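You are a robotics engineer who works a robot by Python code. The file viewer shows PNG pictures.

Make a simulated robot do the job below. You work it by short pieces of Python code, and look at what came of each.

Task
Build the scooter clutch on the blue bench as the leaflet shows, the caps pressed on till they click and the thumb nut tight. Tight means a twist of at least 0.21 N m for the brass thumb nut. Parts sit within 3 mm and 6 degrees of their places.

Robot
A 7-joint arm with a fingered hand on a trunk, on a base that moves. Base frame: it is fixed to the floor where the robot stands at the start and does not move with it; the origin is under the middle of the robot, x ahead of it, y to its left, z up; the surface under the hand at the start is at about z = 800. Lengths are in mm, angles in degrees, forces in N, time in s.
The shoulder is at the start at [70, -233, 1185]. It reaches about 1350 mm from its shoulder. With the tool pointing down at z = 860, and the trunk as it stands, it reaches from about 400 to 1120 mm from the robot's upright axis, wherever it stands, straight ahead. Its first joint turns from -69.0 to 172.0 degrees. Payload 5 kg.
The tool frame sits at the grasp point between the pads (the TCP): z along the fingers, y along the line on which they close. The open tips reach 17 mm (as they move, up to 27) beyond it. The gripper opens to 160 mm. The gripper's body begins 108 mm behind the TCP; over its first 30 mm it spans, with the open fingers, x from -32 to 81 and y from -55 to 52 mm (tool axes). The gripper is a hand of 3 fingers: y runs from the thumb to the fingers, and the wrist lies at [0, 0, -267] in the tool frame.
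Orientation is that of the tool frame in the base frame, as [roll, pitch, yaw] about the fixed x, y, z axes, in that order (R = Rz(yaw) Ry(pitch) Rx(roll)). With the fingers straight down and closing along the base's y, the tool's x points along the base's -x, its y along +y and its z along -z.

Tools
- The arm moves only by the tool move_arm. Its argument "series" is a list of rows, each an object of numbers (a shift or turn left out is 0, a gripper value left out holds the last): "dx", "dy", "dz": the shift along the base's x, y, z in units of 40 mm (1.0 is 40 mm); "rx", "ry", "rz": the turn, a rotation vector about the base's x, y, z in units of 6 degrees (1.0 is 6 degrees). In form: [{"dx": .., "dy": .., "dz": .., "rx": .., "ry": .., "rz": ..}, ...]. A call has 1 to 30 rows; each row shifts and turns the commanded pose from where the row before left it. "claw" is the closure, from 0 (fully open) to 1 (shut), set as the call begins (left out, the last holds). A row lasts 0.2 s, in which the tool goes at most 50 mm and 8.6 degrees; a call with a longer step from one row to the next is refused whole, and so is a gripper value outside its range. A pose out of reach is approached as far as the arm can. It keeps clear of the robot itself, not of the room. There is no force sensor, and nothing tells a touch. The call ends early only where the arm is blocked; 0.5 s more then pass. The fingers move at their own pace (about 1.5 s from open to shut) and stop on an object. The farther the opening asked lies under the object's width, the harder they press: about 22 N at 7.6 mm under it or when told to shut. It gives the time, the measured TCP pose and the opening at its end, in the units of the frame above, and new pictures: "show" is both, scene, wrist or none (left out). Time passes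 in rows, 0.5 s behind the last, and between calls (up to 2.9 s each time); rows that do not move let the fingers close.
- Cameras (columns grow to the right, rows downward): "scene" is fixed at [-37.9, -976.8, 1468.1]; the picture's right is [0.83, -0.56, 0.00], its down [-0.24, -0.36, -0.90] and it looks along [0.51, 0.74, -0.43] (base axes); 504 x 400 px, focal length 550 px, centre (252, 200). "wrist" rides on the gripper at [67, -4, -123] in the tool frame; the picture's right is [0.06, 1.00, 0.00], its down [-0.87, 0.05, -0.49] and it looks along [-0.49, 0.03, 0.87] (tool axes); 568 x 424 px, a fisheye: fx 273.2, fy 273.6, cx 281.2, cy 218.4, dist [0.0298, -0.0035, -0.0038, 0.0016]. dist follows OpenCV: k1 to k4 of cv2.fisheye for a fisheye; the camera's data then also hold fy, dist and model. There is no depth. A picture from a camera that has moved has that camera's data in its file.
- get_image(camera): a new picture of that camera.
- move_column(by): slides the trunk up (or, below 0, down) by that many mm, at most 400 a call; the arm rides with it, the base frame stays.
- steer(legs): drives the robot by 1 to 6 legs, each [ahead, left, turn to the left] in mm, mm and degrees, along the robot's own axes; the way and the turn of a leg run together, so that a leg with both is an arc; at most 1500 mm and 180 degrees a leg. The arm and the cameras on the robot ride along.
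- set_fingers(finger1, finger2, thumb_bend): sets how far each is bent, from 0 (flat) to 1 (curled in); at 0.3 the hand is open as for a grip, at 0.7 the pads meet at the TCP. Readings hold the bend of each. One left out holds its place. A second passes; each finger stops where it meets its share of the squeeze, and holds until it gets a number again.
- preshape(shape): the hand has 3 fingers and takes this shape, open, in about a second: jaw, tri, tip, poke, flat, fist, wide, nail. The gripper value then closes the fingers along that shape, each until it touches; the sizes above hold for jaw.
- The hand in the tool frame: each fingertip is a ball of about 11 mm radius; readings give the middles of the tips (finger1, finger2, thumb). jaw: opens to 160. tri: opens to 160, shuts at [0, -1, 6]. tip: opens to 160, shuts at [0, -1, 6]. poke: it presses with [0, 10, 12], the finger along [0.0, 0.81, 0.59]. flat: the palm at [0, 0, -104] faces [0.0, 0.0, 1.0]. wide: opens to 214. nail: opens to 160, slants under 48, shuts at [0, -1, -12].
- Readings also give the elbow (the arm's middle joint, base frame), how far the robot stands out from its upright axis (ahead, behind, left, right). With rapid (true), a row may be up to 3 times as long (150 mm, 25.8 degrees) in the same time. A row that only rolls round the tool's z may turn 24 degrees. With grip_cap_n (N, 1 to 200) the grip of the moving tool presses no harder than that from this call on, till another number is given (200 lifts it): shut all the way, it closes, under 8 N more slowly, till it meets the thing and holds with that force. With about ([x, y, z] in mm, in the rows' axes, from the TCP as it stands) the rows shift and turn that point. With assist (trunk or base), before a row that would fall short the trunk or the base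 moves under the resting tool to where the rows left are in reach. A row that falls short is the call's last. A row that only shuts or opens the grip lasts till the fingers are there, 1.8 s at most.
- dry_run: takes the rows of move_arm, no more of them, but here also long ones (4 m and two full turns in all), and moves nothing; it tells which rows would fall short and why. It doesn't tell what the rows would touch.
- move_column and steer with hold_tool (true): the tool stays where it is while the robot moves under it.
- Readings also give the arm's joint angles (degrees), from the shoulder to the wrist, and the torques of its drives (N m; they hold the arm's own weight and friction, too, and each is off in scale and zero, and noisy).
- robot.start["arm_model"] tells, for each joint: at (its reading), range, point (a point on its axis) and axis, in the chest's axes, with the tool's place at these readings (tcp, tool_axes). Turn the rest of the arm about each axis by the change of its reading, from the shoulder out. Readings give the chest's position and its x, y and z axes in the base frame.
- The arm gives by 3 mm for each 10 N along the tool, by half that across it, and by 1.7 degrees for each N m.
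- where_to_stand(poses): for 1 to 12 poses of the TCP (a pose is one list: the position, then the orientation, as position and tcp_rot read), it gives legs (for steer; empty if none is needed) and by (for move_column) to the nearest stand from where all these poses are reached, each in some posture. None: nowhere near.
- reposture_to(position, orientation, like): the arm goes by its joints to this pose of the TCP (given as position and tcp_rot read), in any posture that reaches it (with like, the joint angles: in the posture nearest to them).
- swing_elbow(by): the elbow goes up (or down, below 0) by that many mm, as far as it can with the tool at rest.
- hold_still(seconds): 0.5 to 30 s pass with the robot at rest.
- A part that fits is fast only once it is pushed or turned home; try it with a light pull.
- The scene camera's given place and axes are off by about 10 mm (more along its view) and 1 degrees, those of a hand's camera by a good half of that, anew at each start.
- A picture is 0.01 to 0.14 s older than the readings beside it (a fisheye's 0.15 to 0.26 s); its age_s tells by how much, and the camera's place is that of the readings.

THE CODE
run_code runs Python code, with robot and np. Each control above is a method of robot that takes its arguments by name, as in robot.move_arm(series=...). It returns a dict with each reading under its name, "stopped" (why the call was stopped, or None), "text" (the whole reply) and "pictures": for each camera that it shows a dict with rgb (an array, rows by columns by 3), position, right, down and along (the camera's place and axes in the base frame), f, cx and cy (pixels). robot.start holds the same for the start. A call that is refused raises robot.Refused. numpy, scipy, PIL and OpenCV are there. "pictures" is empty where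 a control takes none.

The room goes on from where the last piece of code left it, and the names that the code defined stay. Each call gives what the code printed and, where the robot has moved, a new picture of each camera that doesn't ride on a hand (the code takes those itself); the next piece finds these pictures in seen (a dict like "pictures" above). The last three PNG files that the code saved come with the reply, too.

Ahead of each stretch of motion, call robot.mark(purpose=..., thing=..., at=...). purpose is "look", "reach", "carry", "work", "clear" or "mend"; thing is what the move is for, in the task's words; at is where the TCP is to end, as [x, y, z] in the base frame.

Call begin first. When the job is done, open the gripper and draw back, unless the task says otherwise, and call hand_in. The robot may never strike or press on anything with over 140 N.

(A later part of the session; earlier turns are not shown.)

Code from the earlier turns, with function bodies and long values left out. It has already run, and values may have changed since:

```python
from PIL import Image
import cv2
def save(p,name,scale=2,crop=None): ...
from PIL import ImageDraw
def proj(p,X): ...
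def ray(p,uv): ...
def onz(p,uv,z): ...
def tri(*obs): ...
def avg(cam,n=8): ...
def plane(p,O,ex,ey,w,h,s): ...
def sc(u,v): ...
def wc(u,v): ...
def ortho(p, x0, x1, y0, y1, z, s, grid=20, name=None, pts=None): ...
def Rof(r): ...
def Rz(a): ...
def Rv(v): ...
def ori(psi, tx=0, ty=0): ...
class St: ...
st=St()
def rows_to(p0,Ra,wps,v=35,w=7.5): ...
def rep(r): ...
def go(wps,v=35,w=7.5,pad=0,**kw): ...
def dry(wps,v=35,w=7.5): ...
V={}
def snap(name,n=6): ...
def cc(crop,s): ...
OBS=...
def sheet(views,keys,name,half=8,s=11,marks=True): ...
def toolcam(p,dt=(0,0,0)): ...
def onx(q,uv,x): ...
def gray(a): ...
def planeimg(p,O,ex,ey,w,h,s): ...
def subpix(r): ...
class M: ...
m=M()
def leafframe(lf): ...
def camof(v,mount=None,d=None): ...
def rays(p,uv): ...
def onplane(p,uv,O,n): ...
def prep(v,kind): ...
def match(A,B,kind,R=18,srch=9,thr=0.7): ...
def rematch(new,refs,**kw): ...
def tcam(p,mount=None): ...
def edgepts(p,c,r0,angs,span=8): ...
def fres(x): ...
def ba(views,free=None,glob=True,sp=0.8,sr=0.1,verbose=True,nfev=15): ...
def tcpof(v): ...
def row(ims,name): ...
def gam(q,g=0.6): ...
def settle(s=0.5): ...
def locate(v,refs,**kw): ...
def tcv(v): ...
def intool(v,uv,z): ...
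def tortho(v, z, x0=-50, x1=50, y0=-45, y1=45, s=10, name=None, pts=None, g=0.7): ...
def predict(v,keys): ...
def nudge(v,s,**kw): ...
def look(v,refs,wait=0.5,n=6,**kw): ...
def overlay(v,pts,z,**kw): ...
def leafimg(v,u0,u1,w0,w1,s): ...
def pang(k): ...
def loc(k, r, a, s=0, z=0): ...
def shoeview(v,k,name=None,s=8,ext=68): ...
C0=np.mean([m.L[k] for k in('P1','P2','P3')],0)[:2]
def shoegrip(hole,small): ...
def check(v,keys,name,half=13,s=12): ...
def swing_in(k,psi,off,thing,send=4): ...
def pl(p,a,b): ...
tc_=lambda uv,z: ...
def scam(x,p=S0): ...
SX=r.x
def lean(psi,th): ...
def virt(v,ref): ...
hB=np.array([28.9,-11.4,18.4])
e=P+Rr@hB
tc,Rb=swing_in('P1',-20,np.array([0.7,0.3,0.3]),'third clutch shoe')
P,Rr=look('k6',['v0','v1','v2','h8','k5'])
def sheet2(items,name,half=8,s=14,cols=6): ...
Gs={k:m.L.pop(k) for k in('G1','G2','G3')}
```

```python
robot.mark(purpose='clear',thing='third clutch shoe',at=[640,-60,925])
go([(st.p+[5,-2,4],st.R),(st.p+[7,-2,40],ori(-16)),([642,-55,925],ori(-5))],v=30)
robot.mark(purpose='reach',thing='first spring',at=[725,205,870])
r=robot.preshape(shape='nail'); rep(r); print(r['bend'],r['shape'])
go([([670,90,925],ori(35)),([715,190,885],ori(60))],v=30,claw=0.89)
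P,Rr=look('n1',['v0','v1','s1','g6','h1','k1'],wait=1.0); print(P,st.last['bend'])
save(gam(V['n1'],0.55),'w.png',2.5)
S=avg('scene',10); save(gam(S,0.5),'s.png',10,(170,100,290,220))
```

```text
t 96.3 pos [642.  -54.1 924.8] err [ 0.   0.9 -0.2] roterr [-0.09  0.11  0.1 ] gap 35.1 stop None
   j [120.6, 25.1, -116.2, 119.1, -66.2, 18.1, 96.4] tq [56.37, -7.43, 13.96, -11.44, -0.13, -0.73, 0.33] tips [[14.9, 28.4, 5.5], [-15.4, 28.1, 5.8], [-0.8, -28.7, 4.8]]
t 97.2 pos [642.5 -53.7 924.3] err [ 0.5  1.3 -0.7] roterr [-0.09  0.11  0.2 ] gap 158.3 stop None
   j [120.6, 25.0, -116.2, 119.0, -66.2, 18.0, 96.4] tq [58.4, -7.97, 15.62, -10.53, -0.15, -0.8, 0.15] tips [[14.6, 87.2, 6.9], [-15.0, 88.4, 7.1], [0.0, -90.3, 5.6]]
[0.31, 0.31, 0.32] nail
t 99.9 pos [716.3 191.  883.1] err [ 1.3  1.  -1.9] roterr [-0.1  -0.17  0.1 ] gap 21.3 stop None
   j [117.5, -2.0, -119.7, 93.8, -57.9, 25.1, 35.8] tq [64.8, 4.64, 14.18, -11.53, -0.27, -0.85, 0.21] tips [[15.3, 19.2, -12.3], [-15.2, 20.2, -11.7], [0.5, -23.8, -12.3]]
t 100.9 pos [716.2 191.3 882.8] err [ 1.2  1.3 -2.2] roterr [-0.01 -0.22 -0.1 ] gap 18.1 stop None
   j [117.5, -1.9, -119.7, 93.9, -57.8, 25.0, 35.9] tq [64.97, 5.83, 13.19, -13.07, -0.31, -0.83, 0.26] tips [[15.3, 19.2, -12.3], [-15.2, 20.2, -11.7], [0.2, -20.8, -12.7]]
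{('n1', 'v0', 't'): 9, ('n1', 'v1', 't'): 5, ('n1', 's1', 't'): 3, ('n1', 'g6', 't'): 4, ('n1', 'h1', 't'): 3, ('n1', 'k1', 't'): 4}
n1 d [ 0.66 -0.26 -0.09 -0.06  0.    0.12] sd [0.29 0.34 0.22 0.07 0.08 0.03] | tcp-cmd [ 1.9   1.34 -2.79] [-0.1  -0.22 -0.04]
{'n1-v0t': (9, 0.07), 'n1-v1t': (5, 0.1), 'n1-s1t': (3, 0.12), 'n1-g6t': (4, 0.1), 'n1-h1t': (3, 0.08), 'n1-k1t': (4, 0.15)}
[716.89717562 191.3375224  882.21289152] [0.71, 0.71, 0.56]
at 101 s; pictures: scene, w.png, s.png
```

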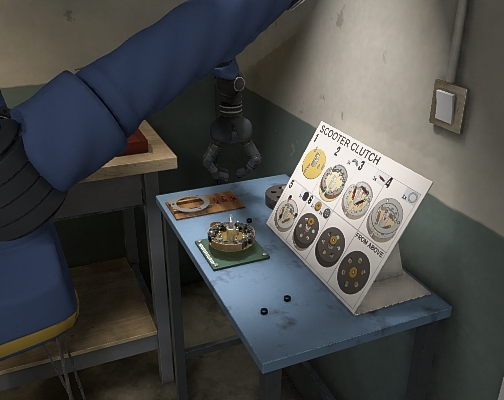

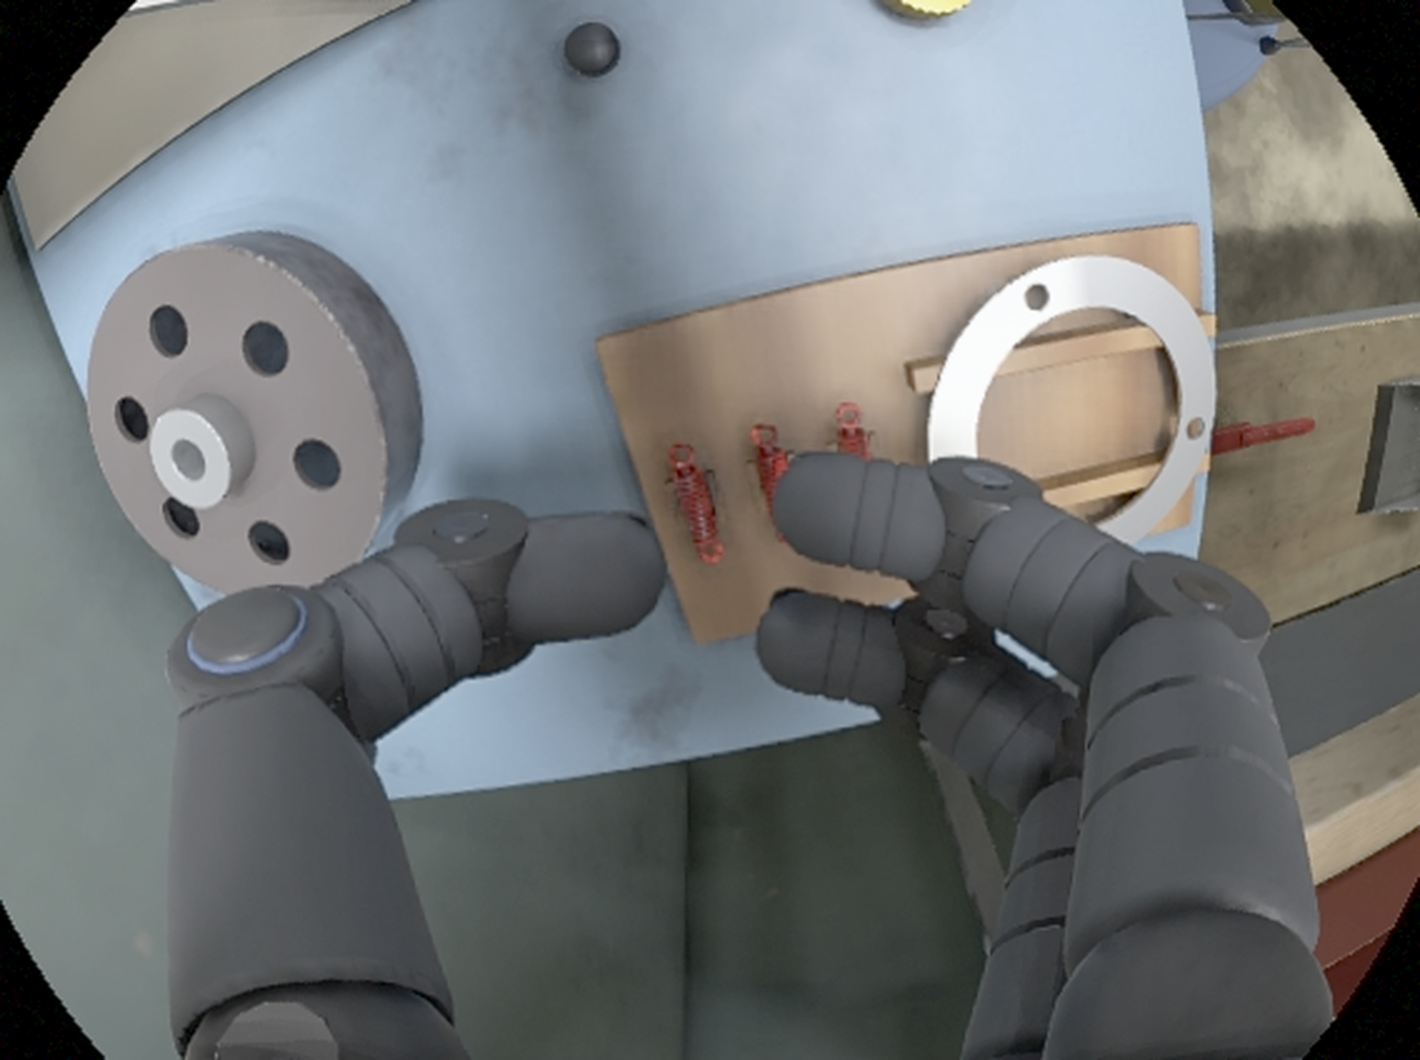

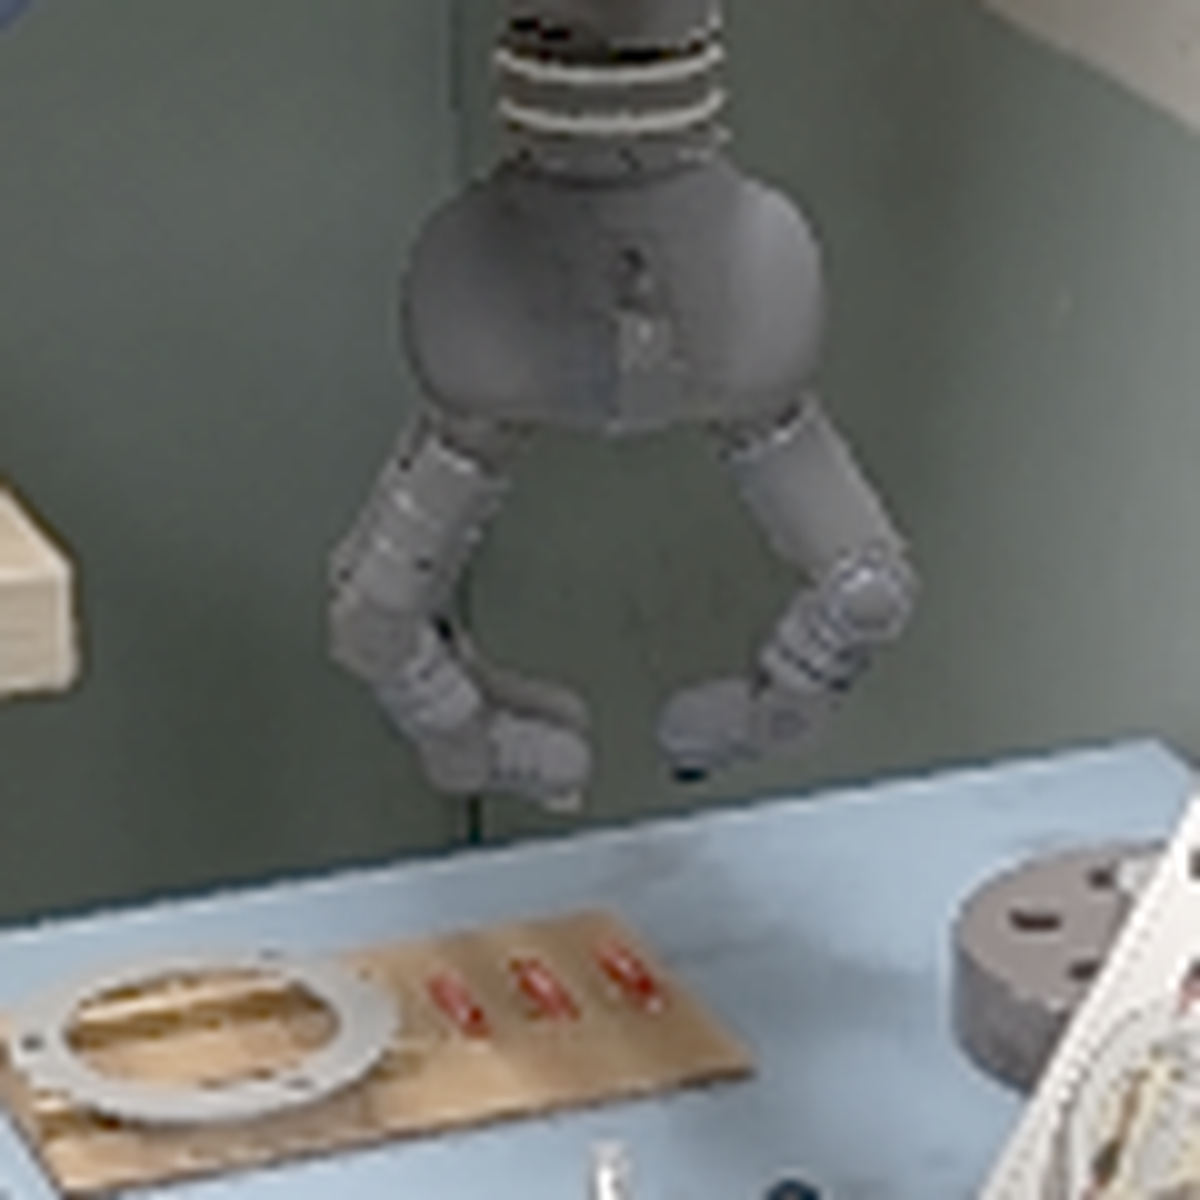

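```python
p=V['n1']; q=tcv('n1')
im=Image.fromarray(gam(p,0.5)['rgb']).crop((190,165,400,300)).resize((210*7,135*7),Image.LANCZOS); d=ImageDraw.Draw(im)
for i,t in enumerate(p['tips']):
    dv=t-q['position']; dv/=np.linalg.norm(dv); e1_=np.cross(dv,[1,0,0]); e1_/=np.linalg.norm(e1_); e2_=np.cross(dv,e1_)
    d.line([tuple((proj(q,t+(11.7 if i==2 else 10)*(np.cos(a)*e1_+np.sin(a)*e2_))+.5-[190,165])*7) for a in np.linspace(0,2*np.pi,40)],fill=(255,0,0))
im.save('a.png')
for n,uv,xs in [('thumb k1',(245,630),(15,18)),('thumb k2',(460,526),(11,13)),('f1 k1',(1205,590),(26,28)),('f1 k2',(988,478),(24,26)),('th nail',(638,515),(5,7,9)),('f1 nail',(792,455),(19,21,23)),('f2 nail',(785,592),(-11,-9,-7))]:
    print(n,[onx(q,np.array(uv)/2.5-.3,x).round(1) for x in xs])
S=avg('scene',20); S=scam(SX,S); P,Rr=tcpof('n1')
row([Image.fromarray(plane(gam(S,0.5),P+Rr@[x,70,-50],-Rr[:,1],Rr[:,2],140,70,6)) for x in (0,15)],'b.png')
```

```text
thumb k1 [array([ 15., -65., -56.]), array([ 18. , -61.6, -59.6])]
thumb k2 [array([ 11. , -45.1, -16.7]), array([ 13. , -43.7, -20.4])]
f1 k1 [array([ 26. ,  69.5, -52.6]), array([ 28. ,  65.9, -55.8])]
f1 k2 [array([ 24. ,  48.8, -13.4]), array([ 26. ,  46.2, -18.3])]
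th nail [array([  5. , -14.6,   2. ]), array([  7. , -14.3,  -1.9]), array([  9. , -14. ,  -5.8])]
f1 nail [array([19. , 15.2,  3.5]), array([21. , 14.3, -1.6]), array([23. , 13.4, -6.6])]
f2 nail [array([-11. ,  16.9,   0.7]), array([-9. , 16.3, -2.4]), array([-7. , 15.7, -5.4])]
at 101 s; pictures: a.png, b.png
```

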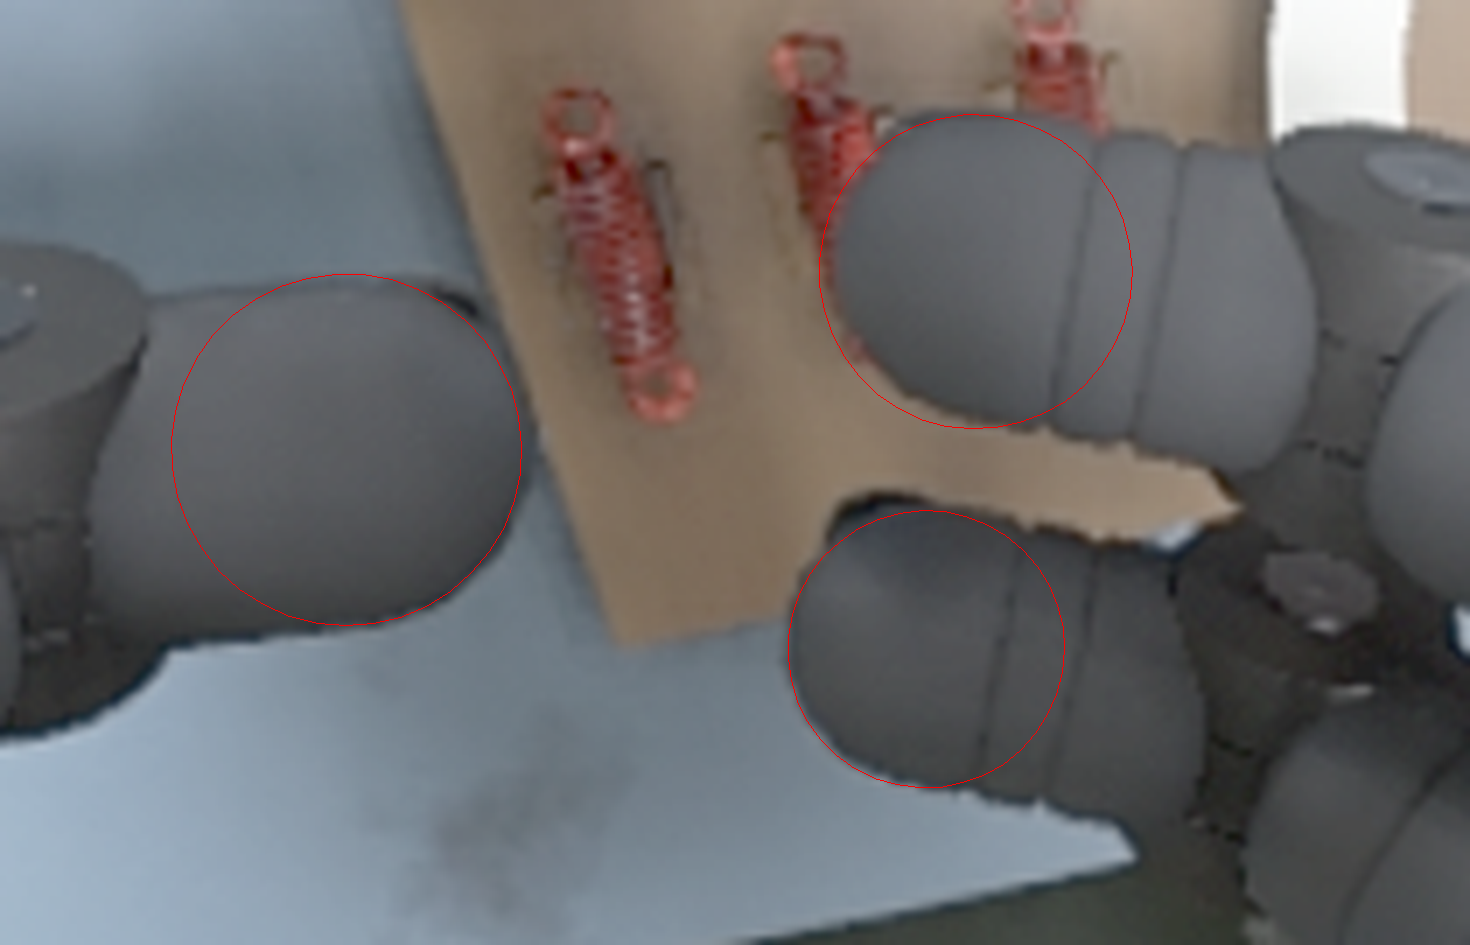

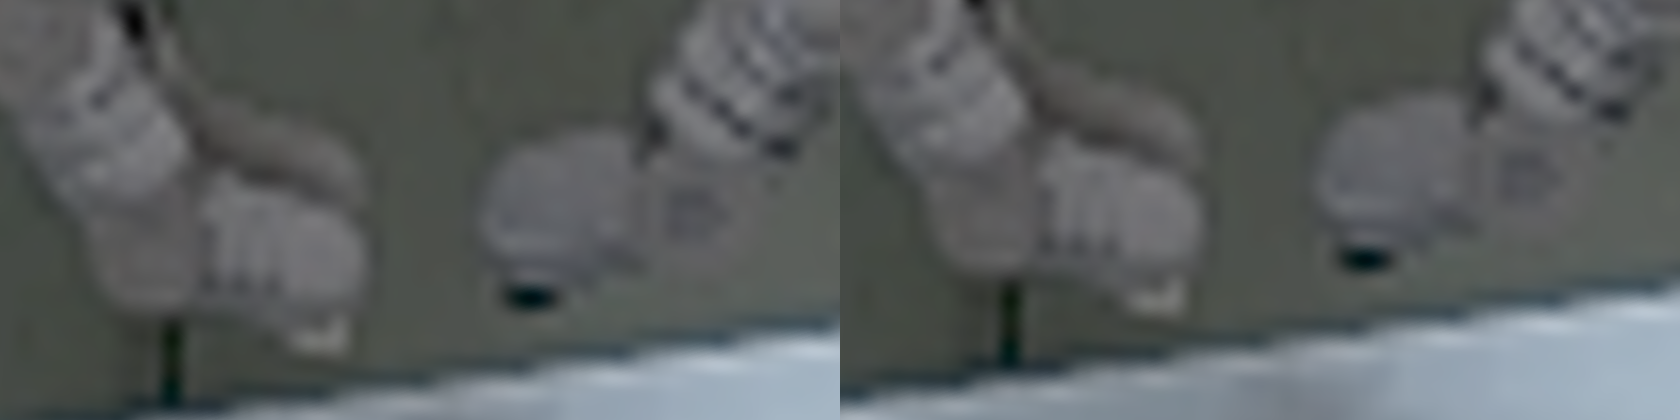

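```python
print(tri((camof('s1'),np.array([564,285])/2.5-.3),(camof('g6'),np.array([514,874])/2.5-.3),(camof('n1'),np.array([697,643])/2.5-.3)))
print(tri((camof('n1'),np.array([596,343])/2.5-.3),(camof('g6'),np.array([783,970])/2.5-.3),(camof('h8'),np.array([1236,222])/2.5-.3)))
SP=[np.array([731.7,213.3]),np.array([706.2,218.8]),np.array([680.8,224.3])]
DIAG=16.0; Rs=ori(258.3-90+DIAG); sT=np.array([-7.5,-0.7,0])
G=np.r_[SP[0],805]-Rs@sT; print(G)
off=np.array([1.0,0.3,-1.0])
robot.mark(purpose='reach',thing='first spring',at=(G+[0,0,15]).tolist())
go([(G-off+[0,-3,45],ori(160)),(G-off+[0,0,15],Rs)],v=14,w=8.4,claw=0.744)
P,Rr=look('p1',['v0','v1','s1','g6','n1'],wait=0.7); print(P)
save(gam(V['p1'],0.6),'w.png',2.5)
ortho(gam(camof('p1'),0.7),695,765,165,265,809,13,10,'a.png')
```

```text
(array([758.6, 265.4, 804.1]), [array([-0.4,  0.5]), array([-0.4, -0. ]), array([-0.7, -0.3])])
(array([734.7, 155.5, 803.4]), [array([ 0.6, -0.2]), array([-0.7,  0.1]), array([0.1, 1.2])])
[739.23137361 213.16431086 805.        ]
t 104.4 pos [737.7 216.7 822.5] err [-0.5  3.8  1.5] roterr [-0.03  0.4  -0.  ] gap 40.4 stop None
   j [116.5, -8.1, -128.1, 88.6, -48.4, 27.2, -86.5] tq [66.01, 6.17, 10.22, -12.36, 0.0, -1.0, 0.18] tips [[14.7, 31.2, -12.0], [-15.8, 31.0, -11.7], [0.1, -33.3, -13.4]]
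t 105.1 pos [737.7 216.7 822.6] err [-0.5  3.8  1.6] roterr [-0.01  0.2  -0.1 ] gap 40.4 stop None
   j [116.5, -8.1, -128.1, 88.6, -48.4, 27.2, -86.4] tq [67.38, 8.53, 9.93, -12.76, -0.09, -0.72, 0.21] tips [[14.7, 31.2, -12.0], [-15.8, 31.0, -11.7], [0.1, -33.3, -13.4]]
{('p1', 'v0', 't'): 6, ('p1', 'v1', 't'): 3, ('p1', 's1', 't'): 3, ('p1', 'g6', 't'): 2, ('p1', 'n1', 't'): 3}
p1 d [-0.73  0.11 -0.37 -0.    0.01  0.1 ] sd [0.23 0.32 0.33 0.06 0.09 0.02] | tcp-cmd [-0.82  3.84  1.  ] [-0.09  0.3  -0.08]
{'p1-v0t': (6, 0.12), 'p1-v1t': (3, 0.21), 'p1-s1t': (3, 0.22), 'p1-g6t': (2, 0.19), 'p1-n1t': (3, 0.07)}
[737.41374398 216.70475662 822.0042628 ]
at 105 s; pictures: scene, w.png, a.png
```

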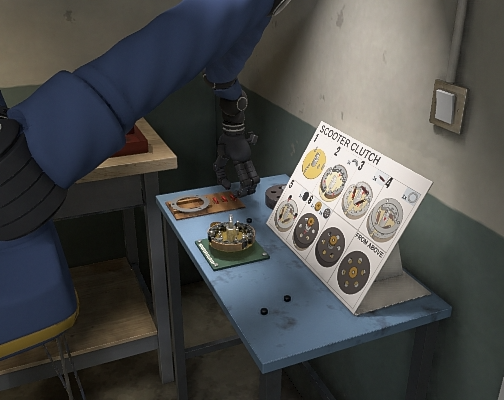

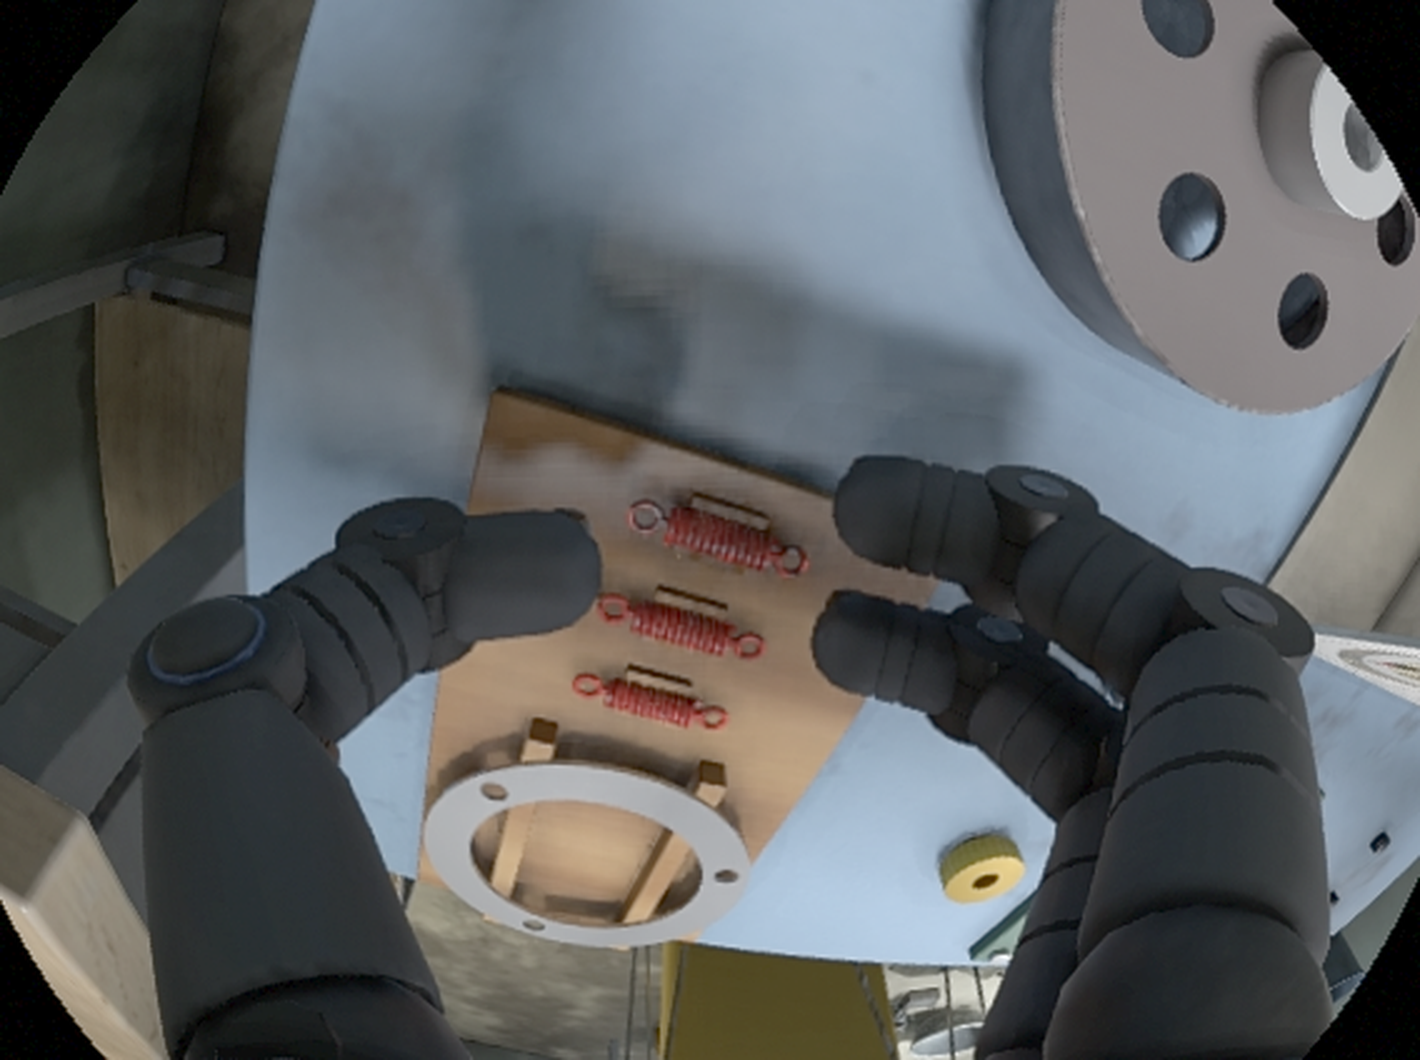

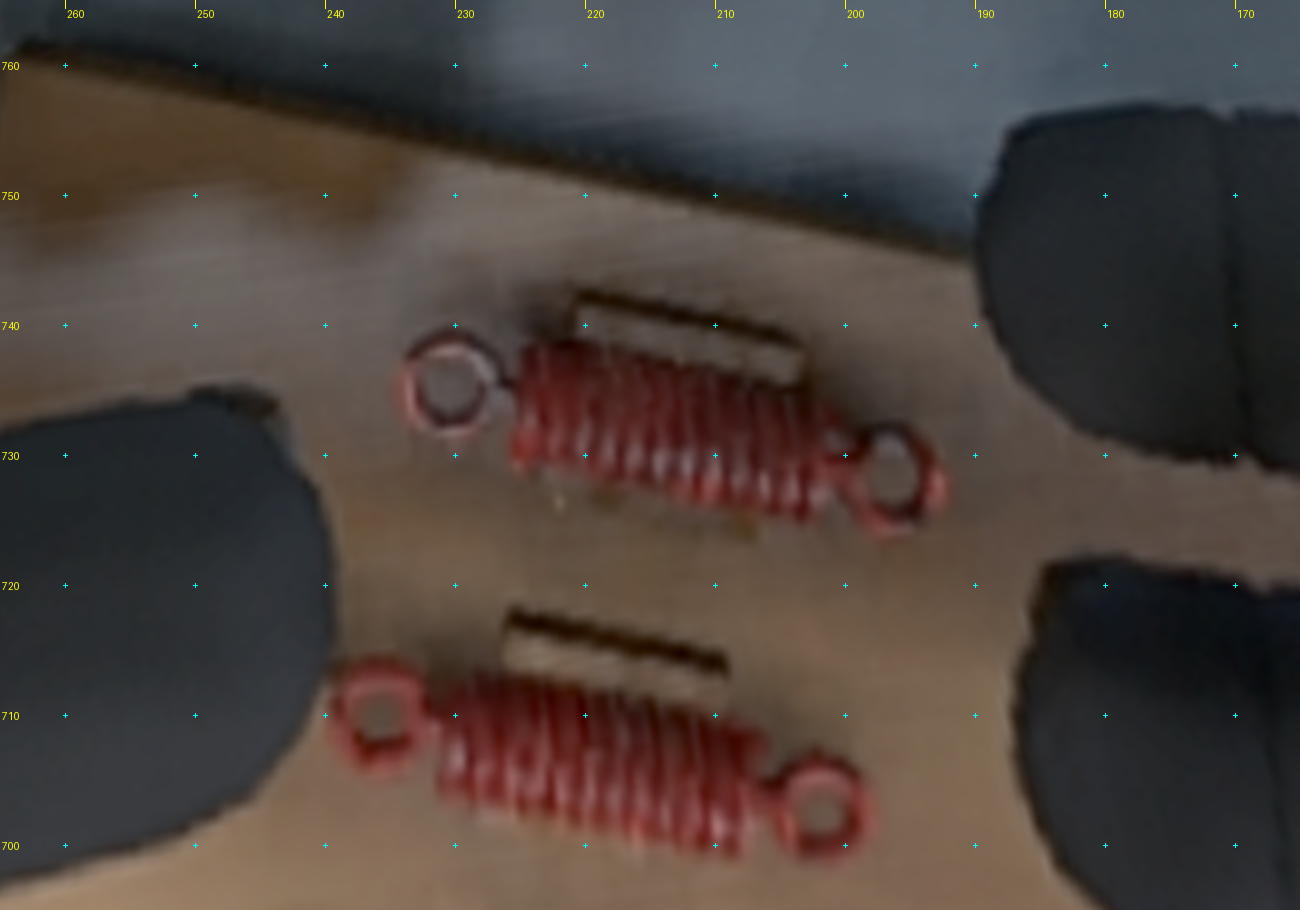

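```python
G=np.r_[731.7,213.4,805.0]-Rs@sT
robot.mark(purpose='reach',thing='first spring',at=G.tolist())
d=G-P
go([(st.p+[d[0],d[1],-6],st.R),(st.p+d,st.R)],v=5)
P,Rr=look('p2',['v0','s1','p1','n1']); print(P, Rr.T@(np.r_[731.7,213.4,809]-P))
ortho(gam(camof('p2'),0.7),695,765,165,265,809,13,10,'a.png')
```

```text
t 106.5 pos [739.8 211.4 804.6] err [-0.2  2.   0.6] roterr [-0.01  0.2  -0.1 ] gap 40.9 stop None
   j [113.2, -6.6, -125.7, 88.0, -52.2, 24.4, -88.8] tq [63.47, 3.02, 11.98, -13.53, -0.15, -1.15, 0.38] tips [[14.7, 31.2, -12.0], [-15.8, 31.0, -11.7], [0.1, -33.3, -13.4]]
t 107.0 pos [739.9 211.2 804.7] err [-0.1  1.8  0.7] roterr [-0.01  0.2  -0.1 ] gap 40.6 stop None
   j [113.2, -6.6, -125.8, 87.9, -52.2, 24.4, -88.8] tq [65.92, 1.64, 11.38, -12.86, -0.1, -1.06, 0.07] tips [[14.7, 31.2, -12.0], [-15.8, 31.0, -11.7], [0.1, -33.3, -13.4]]
{('p2', 'v0', 't'): 4, ('p2', 's1', 't'): 3, ('p2', 'p1', 't'): 6, ('p2', 'n1', 't'): 3}
p2 d [-1.03  0.81 -1.24  0.01  0.03  0.16] sd [0.21 0.19 0.17 0.05 0.09 0.03] | tcp-cmd [-1.13  1.51 -0.64] [-0.14  0.4  -0.02]
{'p2-v0t': (4, 0.06), 'p2-s1t': (3, 0.08), 'p2-p1t': (6, 0.26), 'p2-n1t': (3, 0.06)}
[738.92199547 210.93032661 803.35896491] [-7.05778322 -2.99017913 -5.5968122 ]
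at 107 s; pictures: scene, a.png
```

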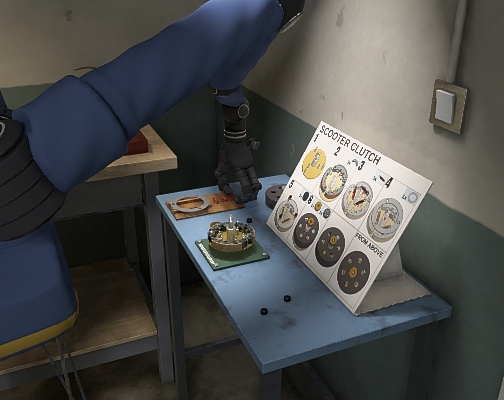

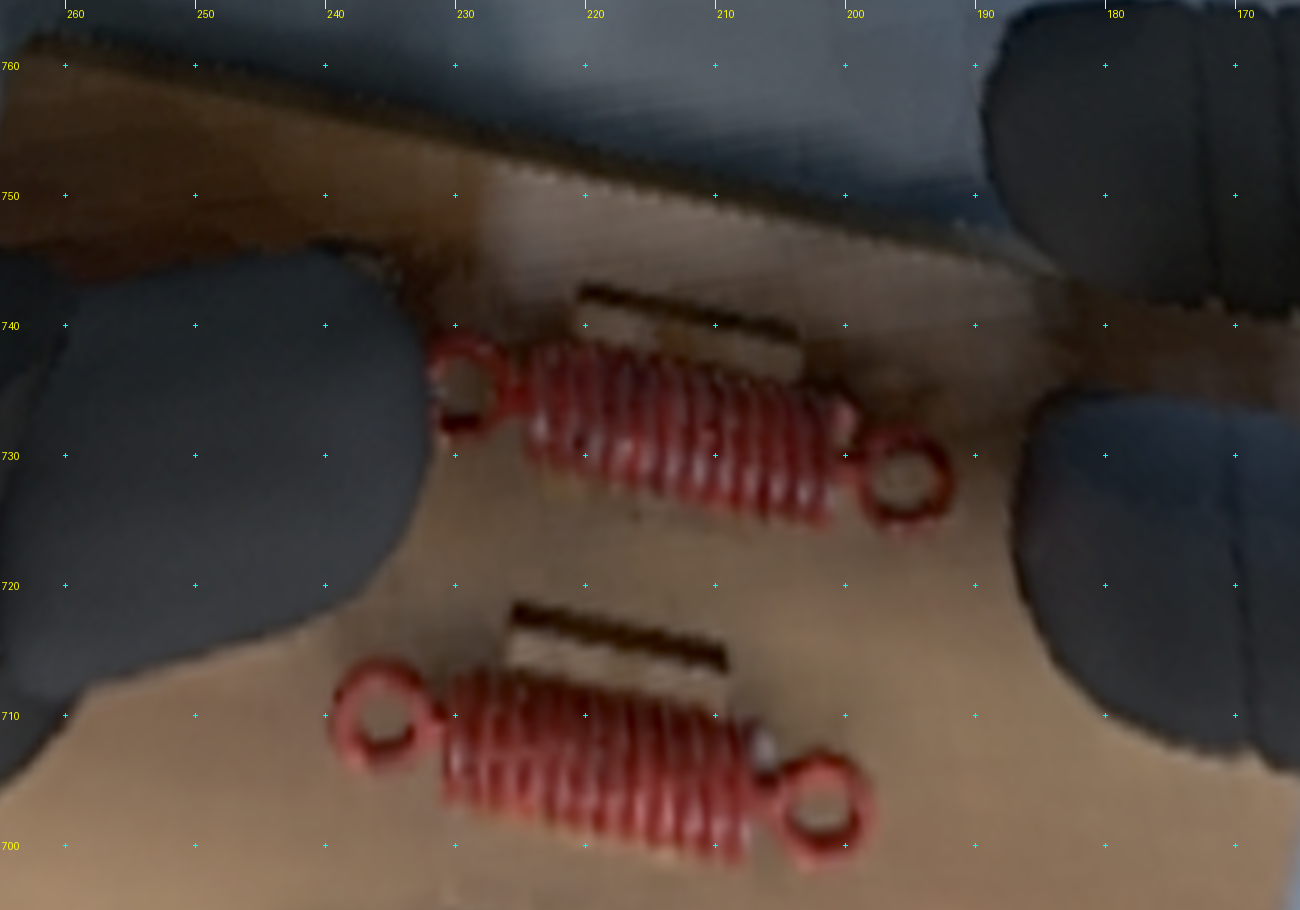

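```python
go((st.p,st.R),claw=1.0,grip_cap_n=5,pad=3)
P,Rr=look('p3',['v0','s1','p1','n1'],wait=1.0); print(P)
row([tortho(v,-5.6,-35,30,-45,45,9,g=0.55) for v in('p2','p3')],'a.png')
```

```text
t 108.3 pos [740.1 211.5 804.5] err [0.1 2.1 0.5] roterr [-0.01  0.2  -0.1 ] gap 27.1 stop None
   j [113.2, -6.6, -125.8, 87.9, -52.2, 24.4, -88.8] tq [65.06, 5.27, 12.07, -11.64, -0.15, -0.67, 0.43] tips [[15.5, 14.1, -12.1], [-14.8, 28.1, -11.9], [0.2, -29.5, -13.6]]
t 109.3 pos [739.9 211.2 805.9] err [-0.1  1.8  1.9] roterr [ 0.08  0.21 -0.1 ] gap 20.8 stop None
   j [113.3, -6.6, -125.7, 87.9, -52.2, 24.4, -88.8] tq [62.66, 4.32, 9.01, -10.98, 0.01, -0.91, 0.11] tips [[14.8, 8.0, -13.4], [-15.6, 26.8, -12.0], [0.0, -26.6, -14.1]]
{('p3', 'v0', 't'): 9, ('p3', 's1', 't'): 3, ('p3', 'p1', 't'): 5, ('p3', 'n1', 't'): 4}
p3 d [-0.09  0.58  0.67 -0.05 -0.    0.12] sd [0.19 0.23 0.15 0.06 0.08 0.02] | tcp-cmd [-0.96  1.71  0.51] [-0.05  0.29 -0.06]
{'p3-v0t': (9, 0.1), 'p3-s1t': (3, 0.12), 'p3-p1t': (5, 0.27), 'p3-n1t': (4, 0.15)}
[739.08644805 211.13762217 804.50988201]
at 109 s; pictures: scene, a.png
```

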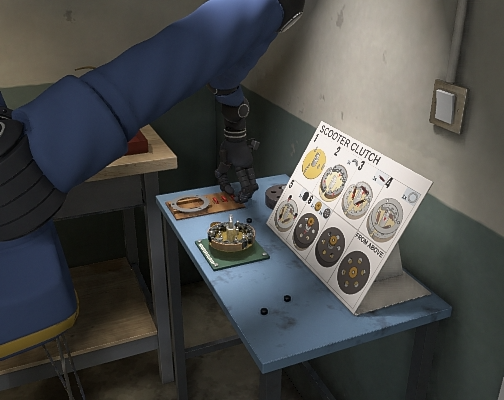

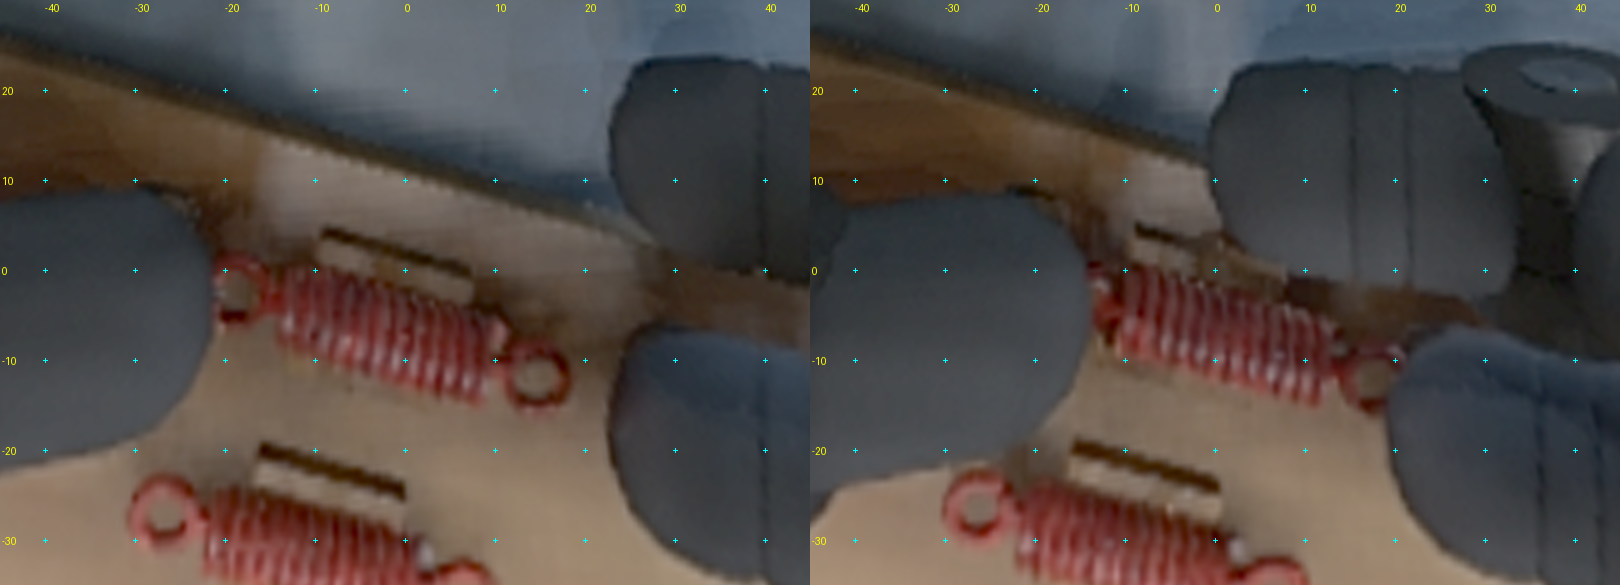

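```python
robot.mark(purpose='carry',thing='first spring',at=(P+[0,0,9]).tolist())
go((st.p+[0,0,9],st.R),v=4.5)
P,Rr=look('p4',['v0','s1','p1','n1'],wait=1.0); print(P)
row([tortho(v,-4,-35,30,-45,45,9,g=0.55) for v in('p3','p4')],'a.png')
S=scam(SX,avg('scene',10)); save(gam(S,0.5),'s.png',12,(190,150,280,215))
```

```text
t 110.1 pos [741.  211.2 811.8] err [ 1.   1.8 -1.2] roterr [-0.01  0.2  -0.1 ] gap 16.7 stop None
   j [113.8, -6.4, -125.5, 88.1, -52.4, 24.8, -88.8] tq [65.81, 4.51, 11.38, -12.16, -0.11, -0.72, 0.15] tips [[14.7, 5.8, -12.5], [-15.2, 26.1, -12.4], [-0.8, -23.3, -13.5]]
t 111.1 pos [740.9 211.2 811.6] err [ 0.9  1.8 -1.4] roterr [-0.01  0.2  -0.1 ] gap 12.6 stop None
   j [113.8, -6.5, -125.5, 88.0, -52.4, 24.8, -88.8] tq [66.18, 4.66, 12.34, -13.19, -0.05, -0.75, 0.11] tips [[15.2, 3.7, -12.7], [-14.7, 24.9, -10.4], [0.3, -21.6, -13.0]]
{('p4', 'v0', 't'): 13, ('p4', 's1', 't'): 4, ('p4', 'p1', 't'): 6, ('p4', 'n1', 't'): 5}
p4 d [-0.42  0.56 -0.36  0.07  0.05  0.06] sd [0.2  0.16 0.12 0.04 0.08 0.02] | tcp-cmd [-0.15  1.65 -1.53] [-0.04  0.36 -0.1 ]
{'p4-v0t': (13, 0.15), 'p4-s1t': (4, 0.26), 'p4-p1t': (6, 0.3), 'p4-n1t': (5, 0.19)}
[739.89850017 211.07719149 811.46992729]
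at 111 s; pictures: scene, a.png, s.png
```

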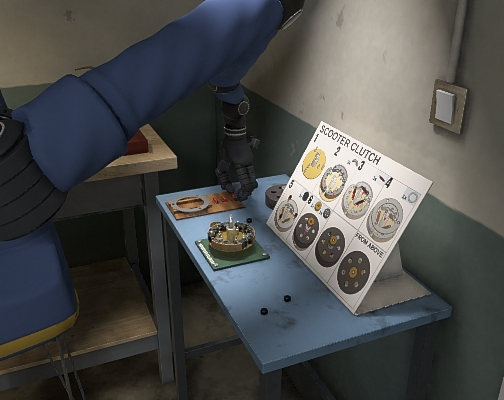

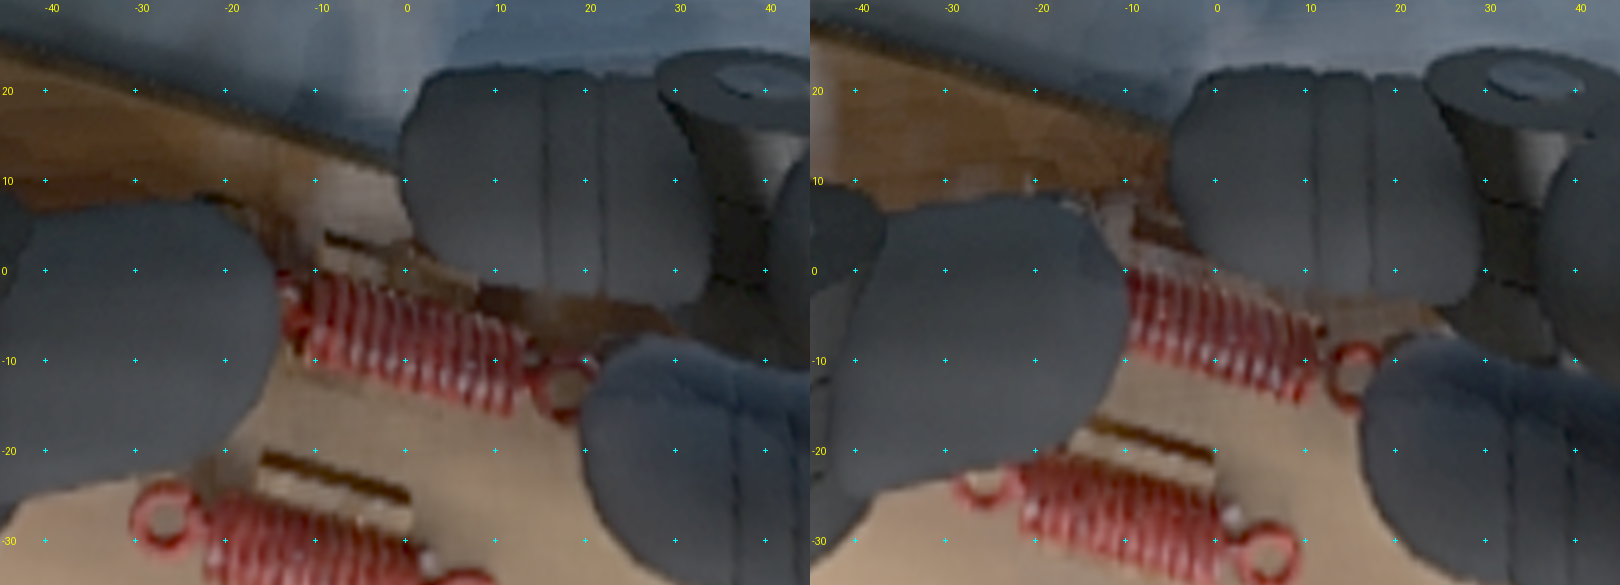

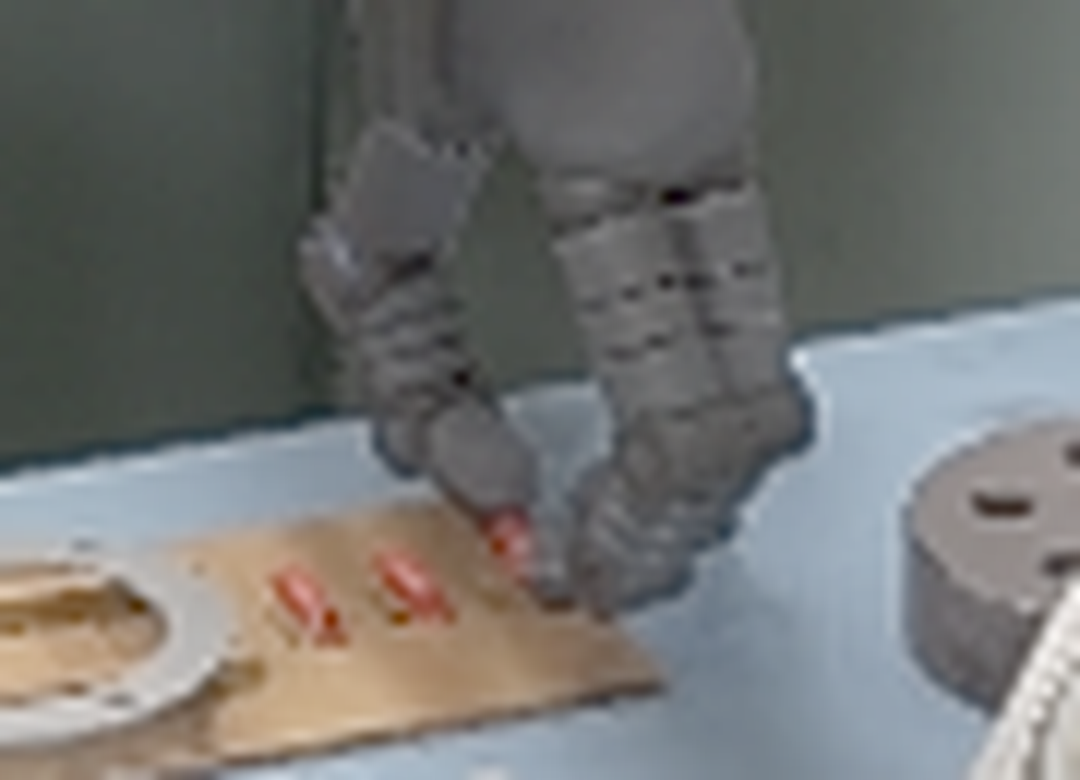

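```python
P,Rr=look('p5',['v0','s1','p1','n1'],wait=2.0); print(P)
row([tortho(v,-2,-25,15,-30,30,13,g=0.5) for v in('p4','p5')],'a.png')
```

```text
t 113.1 pos [740.9 211.2 811.6] err [ 0.9  1.8 -1.4] roterr [-0.01  0.2  -0.1 ] gap 12.6 stop None
   j [113.8, -6.5, -125.5, 88.0, -52.4, 24.8, -88.8] tq [66.95, 5.36, 10.75, -13.02, -0.08, -0.71, 0.23] tips [[15.2, 3.7, -12.7], [-14.7, 24.9, -10.4], [0.3, -21.6, -13.0]]
{('p5', 'v0', 't'): 14, ('p5', 's1', 't'): 4, ('p5', 'p1', 't'): 7, ('p5', 'n1', 't'): 5}
p5 d [-0.61  0.62 -0.47  0.06  0.05  0.11] sd [0.2  0.15 0.12 0.04 0.08 0.02] | tcp-cmd [-0.32  1.63 -1.63] [-0.05  0.36 -0.05]
{'p5-v0t': (14, 0.11), 'p5-s1t': (4, 0.08), 'p5-p1t': (7, 0.2), 'p5-n1t': (5, 0.2)}
[739.7275267  211.05743656 811.36076457]
at 113 s; pictures: scene, a.png
```

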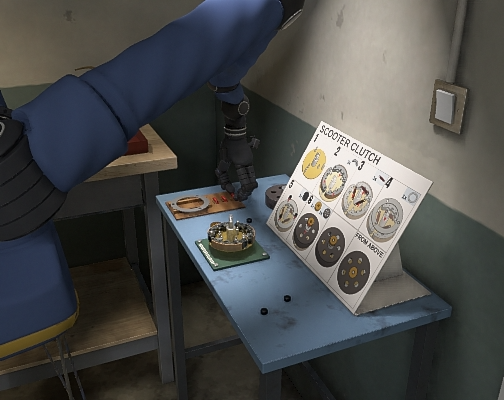

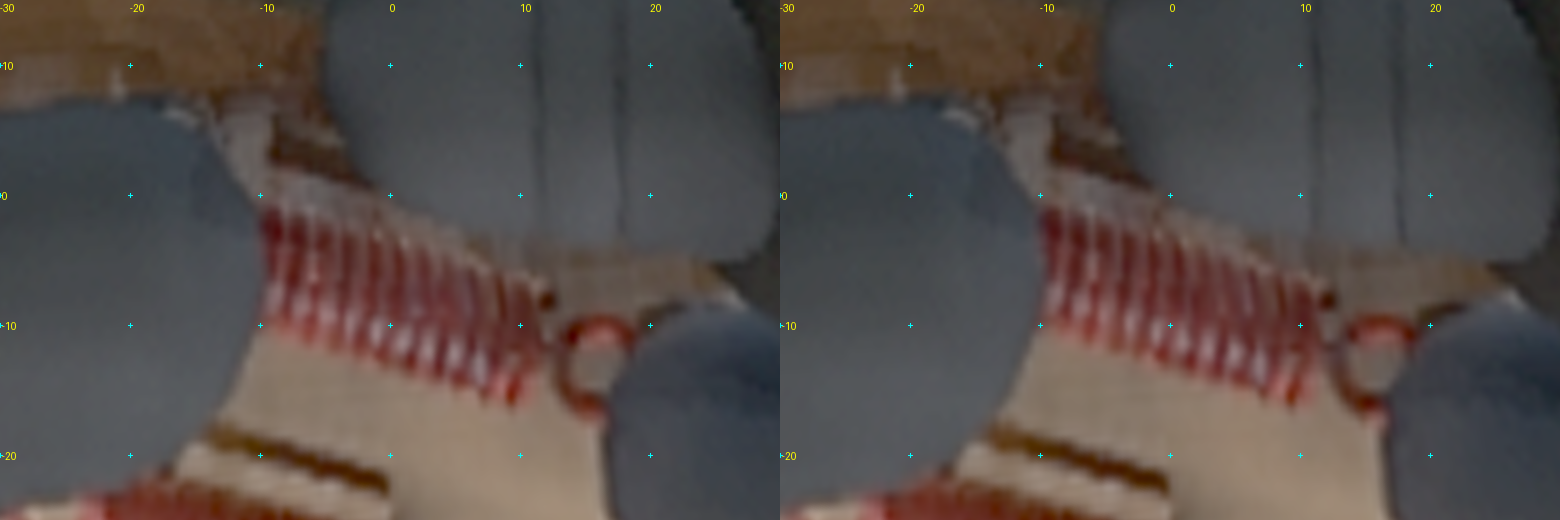

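```python
go((st.p,st.R),claw=1.0,grip_cap_n=1.5,pad=2)
P,Rr=look('p6',['v0','s1','p1','n1'],wait=1.0); print(P)
row([tortho(v,-2,-25,15,-30,30,13,g=0.5) for v in('p5','p6')],'a.png')
```

```text
t 113.9 pos [740.9 211.2 811.6] err [ 0.9  1.8 -1.4] roterr [-0.01  0.2  -0.1 ] gap 11.9 stop None
   j [113.8, -6.5, -125.5, 88.0, -52.4, 24.8, -88.8] tq [67.02, 4.91, 11.35, -11.31, -0.18, -0.87, 0.26] tips [[15.2, 3.7, -12.7], [-14.7, 24.9, -10.4], [0.3, -21.6, -13.0]]
t 114.9 pos [740.9 211.2 811.6] err [ 0.9  1.8 -1.4] roterr [-0.01  0.2  -0.1 ] gap 11.1 stop None
   j [113.8, -6.5, -125.5, 88.0, -52.4, 24.8, -88.8] tq [67.03, 5.33, 11.76, -13.32, -0.25, -0.92, 0.24] tips [[14.9, 4.4, -11.9], [-14.7, 24.9, -10.4], [0.3, -21.6, -13.0]]
{('p6', 'v0', 't'): 11, ('p6', 's1', 't'): 4, ('p6', 'p1', 't'): 6, ('p6', 'n1', 't'): 4}
p6 d [-0.47  0.87 -0.47  0.02  0.01  0.05] sd [0.2  0.17 0.13 0.05 0.09 0.02] | tcp-cmd [-0.11  1.85 -1.67] [-0.1   0.32 -0.1 ]
{'p6-v0t': (11, 0.14), 'p6-s1t': (4, 0.42), 'p6-p1t': (6, 0.29), 'p6-n1t': (4, 0.17)}
[739.93533196 211.27687324 811.32605976]
at 115 s; pictures: scene, a.png
```

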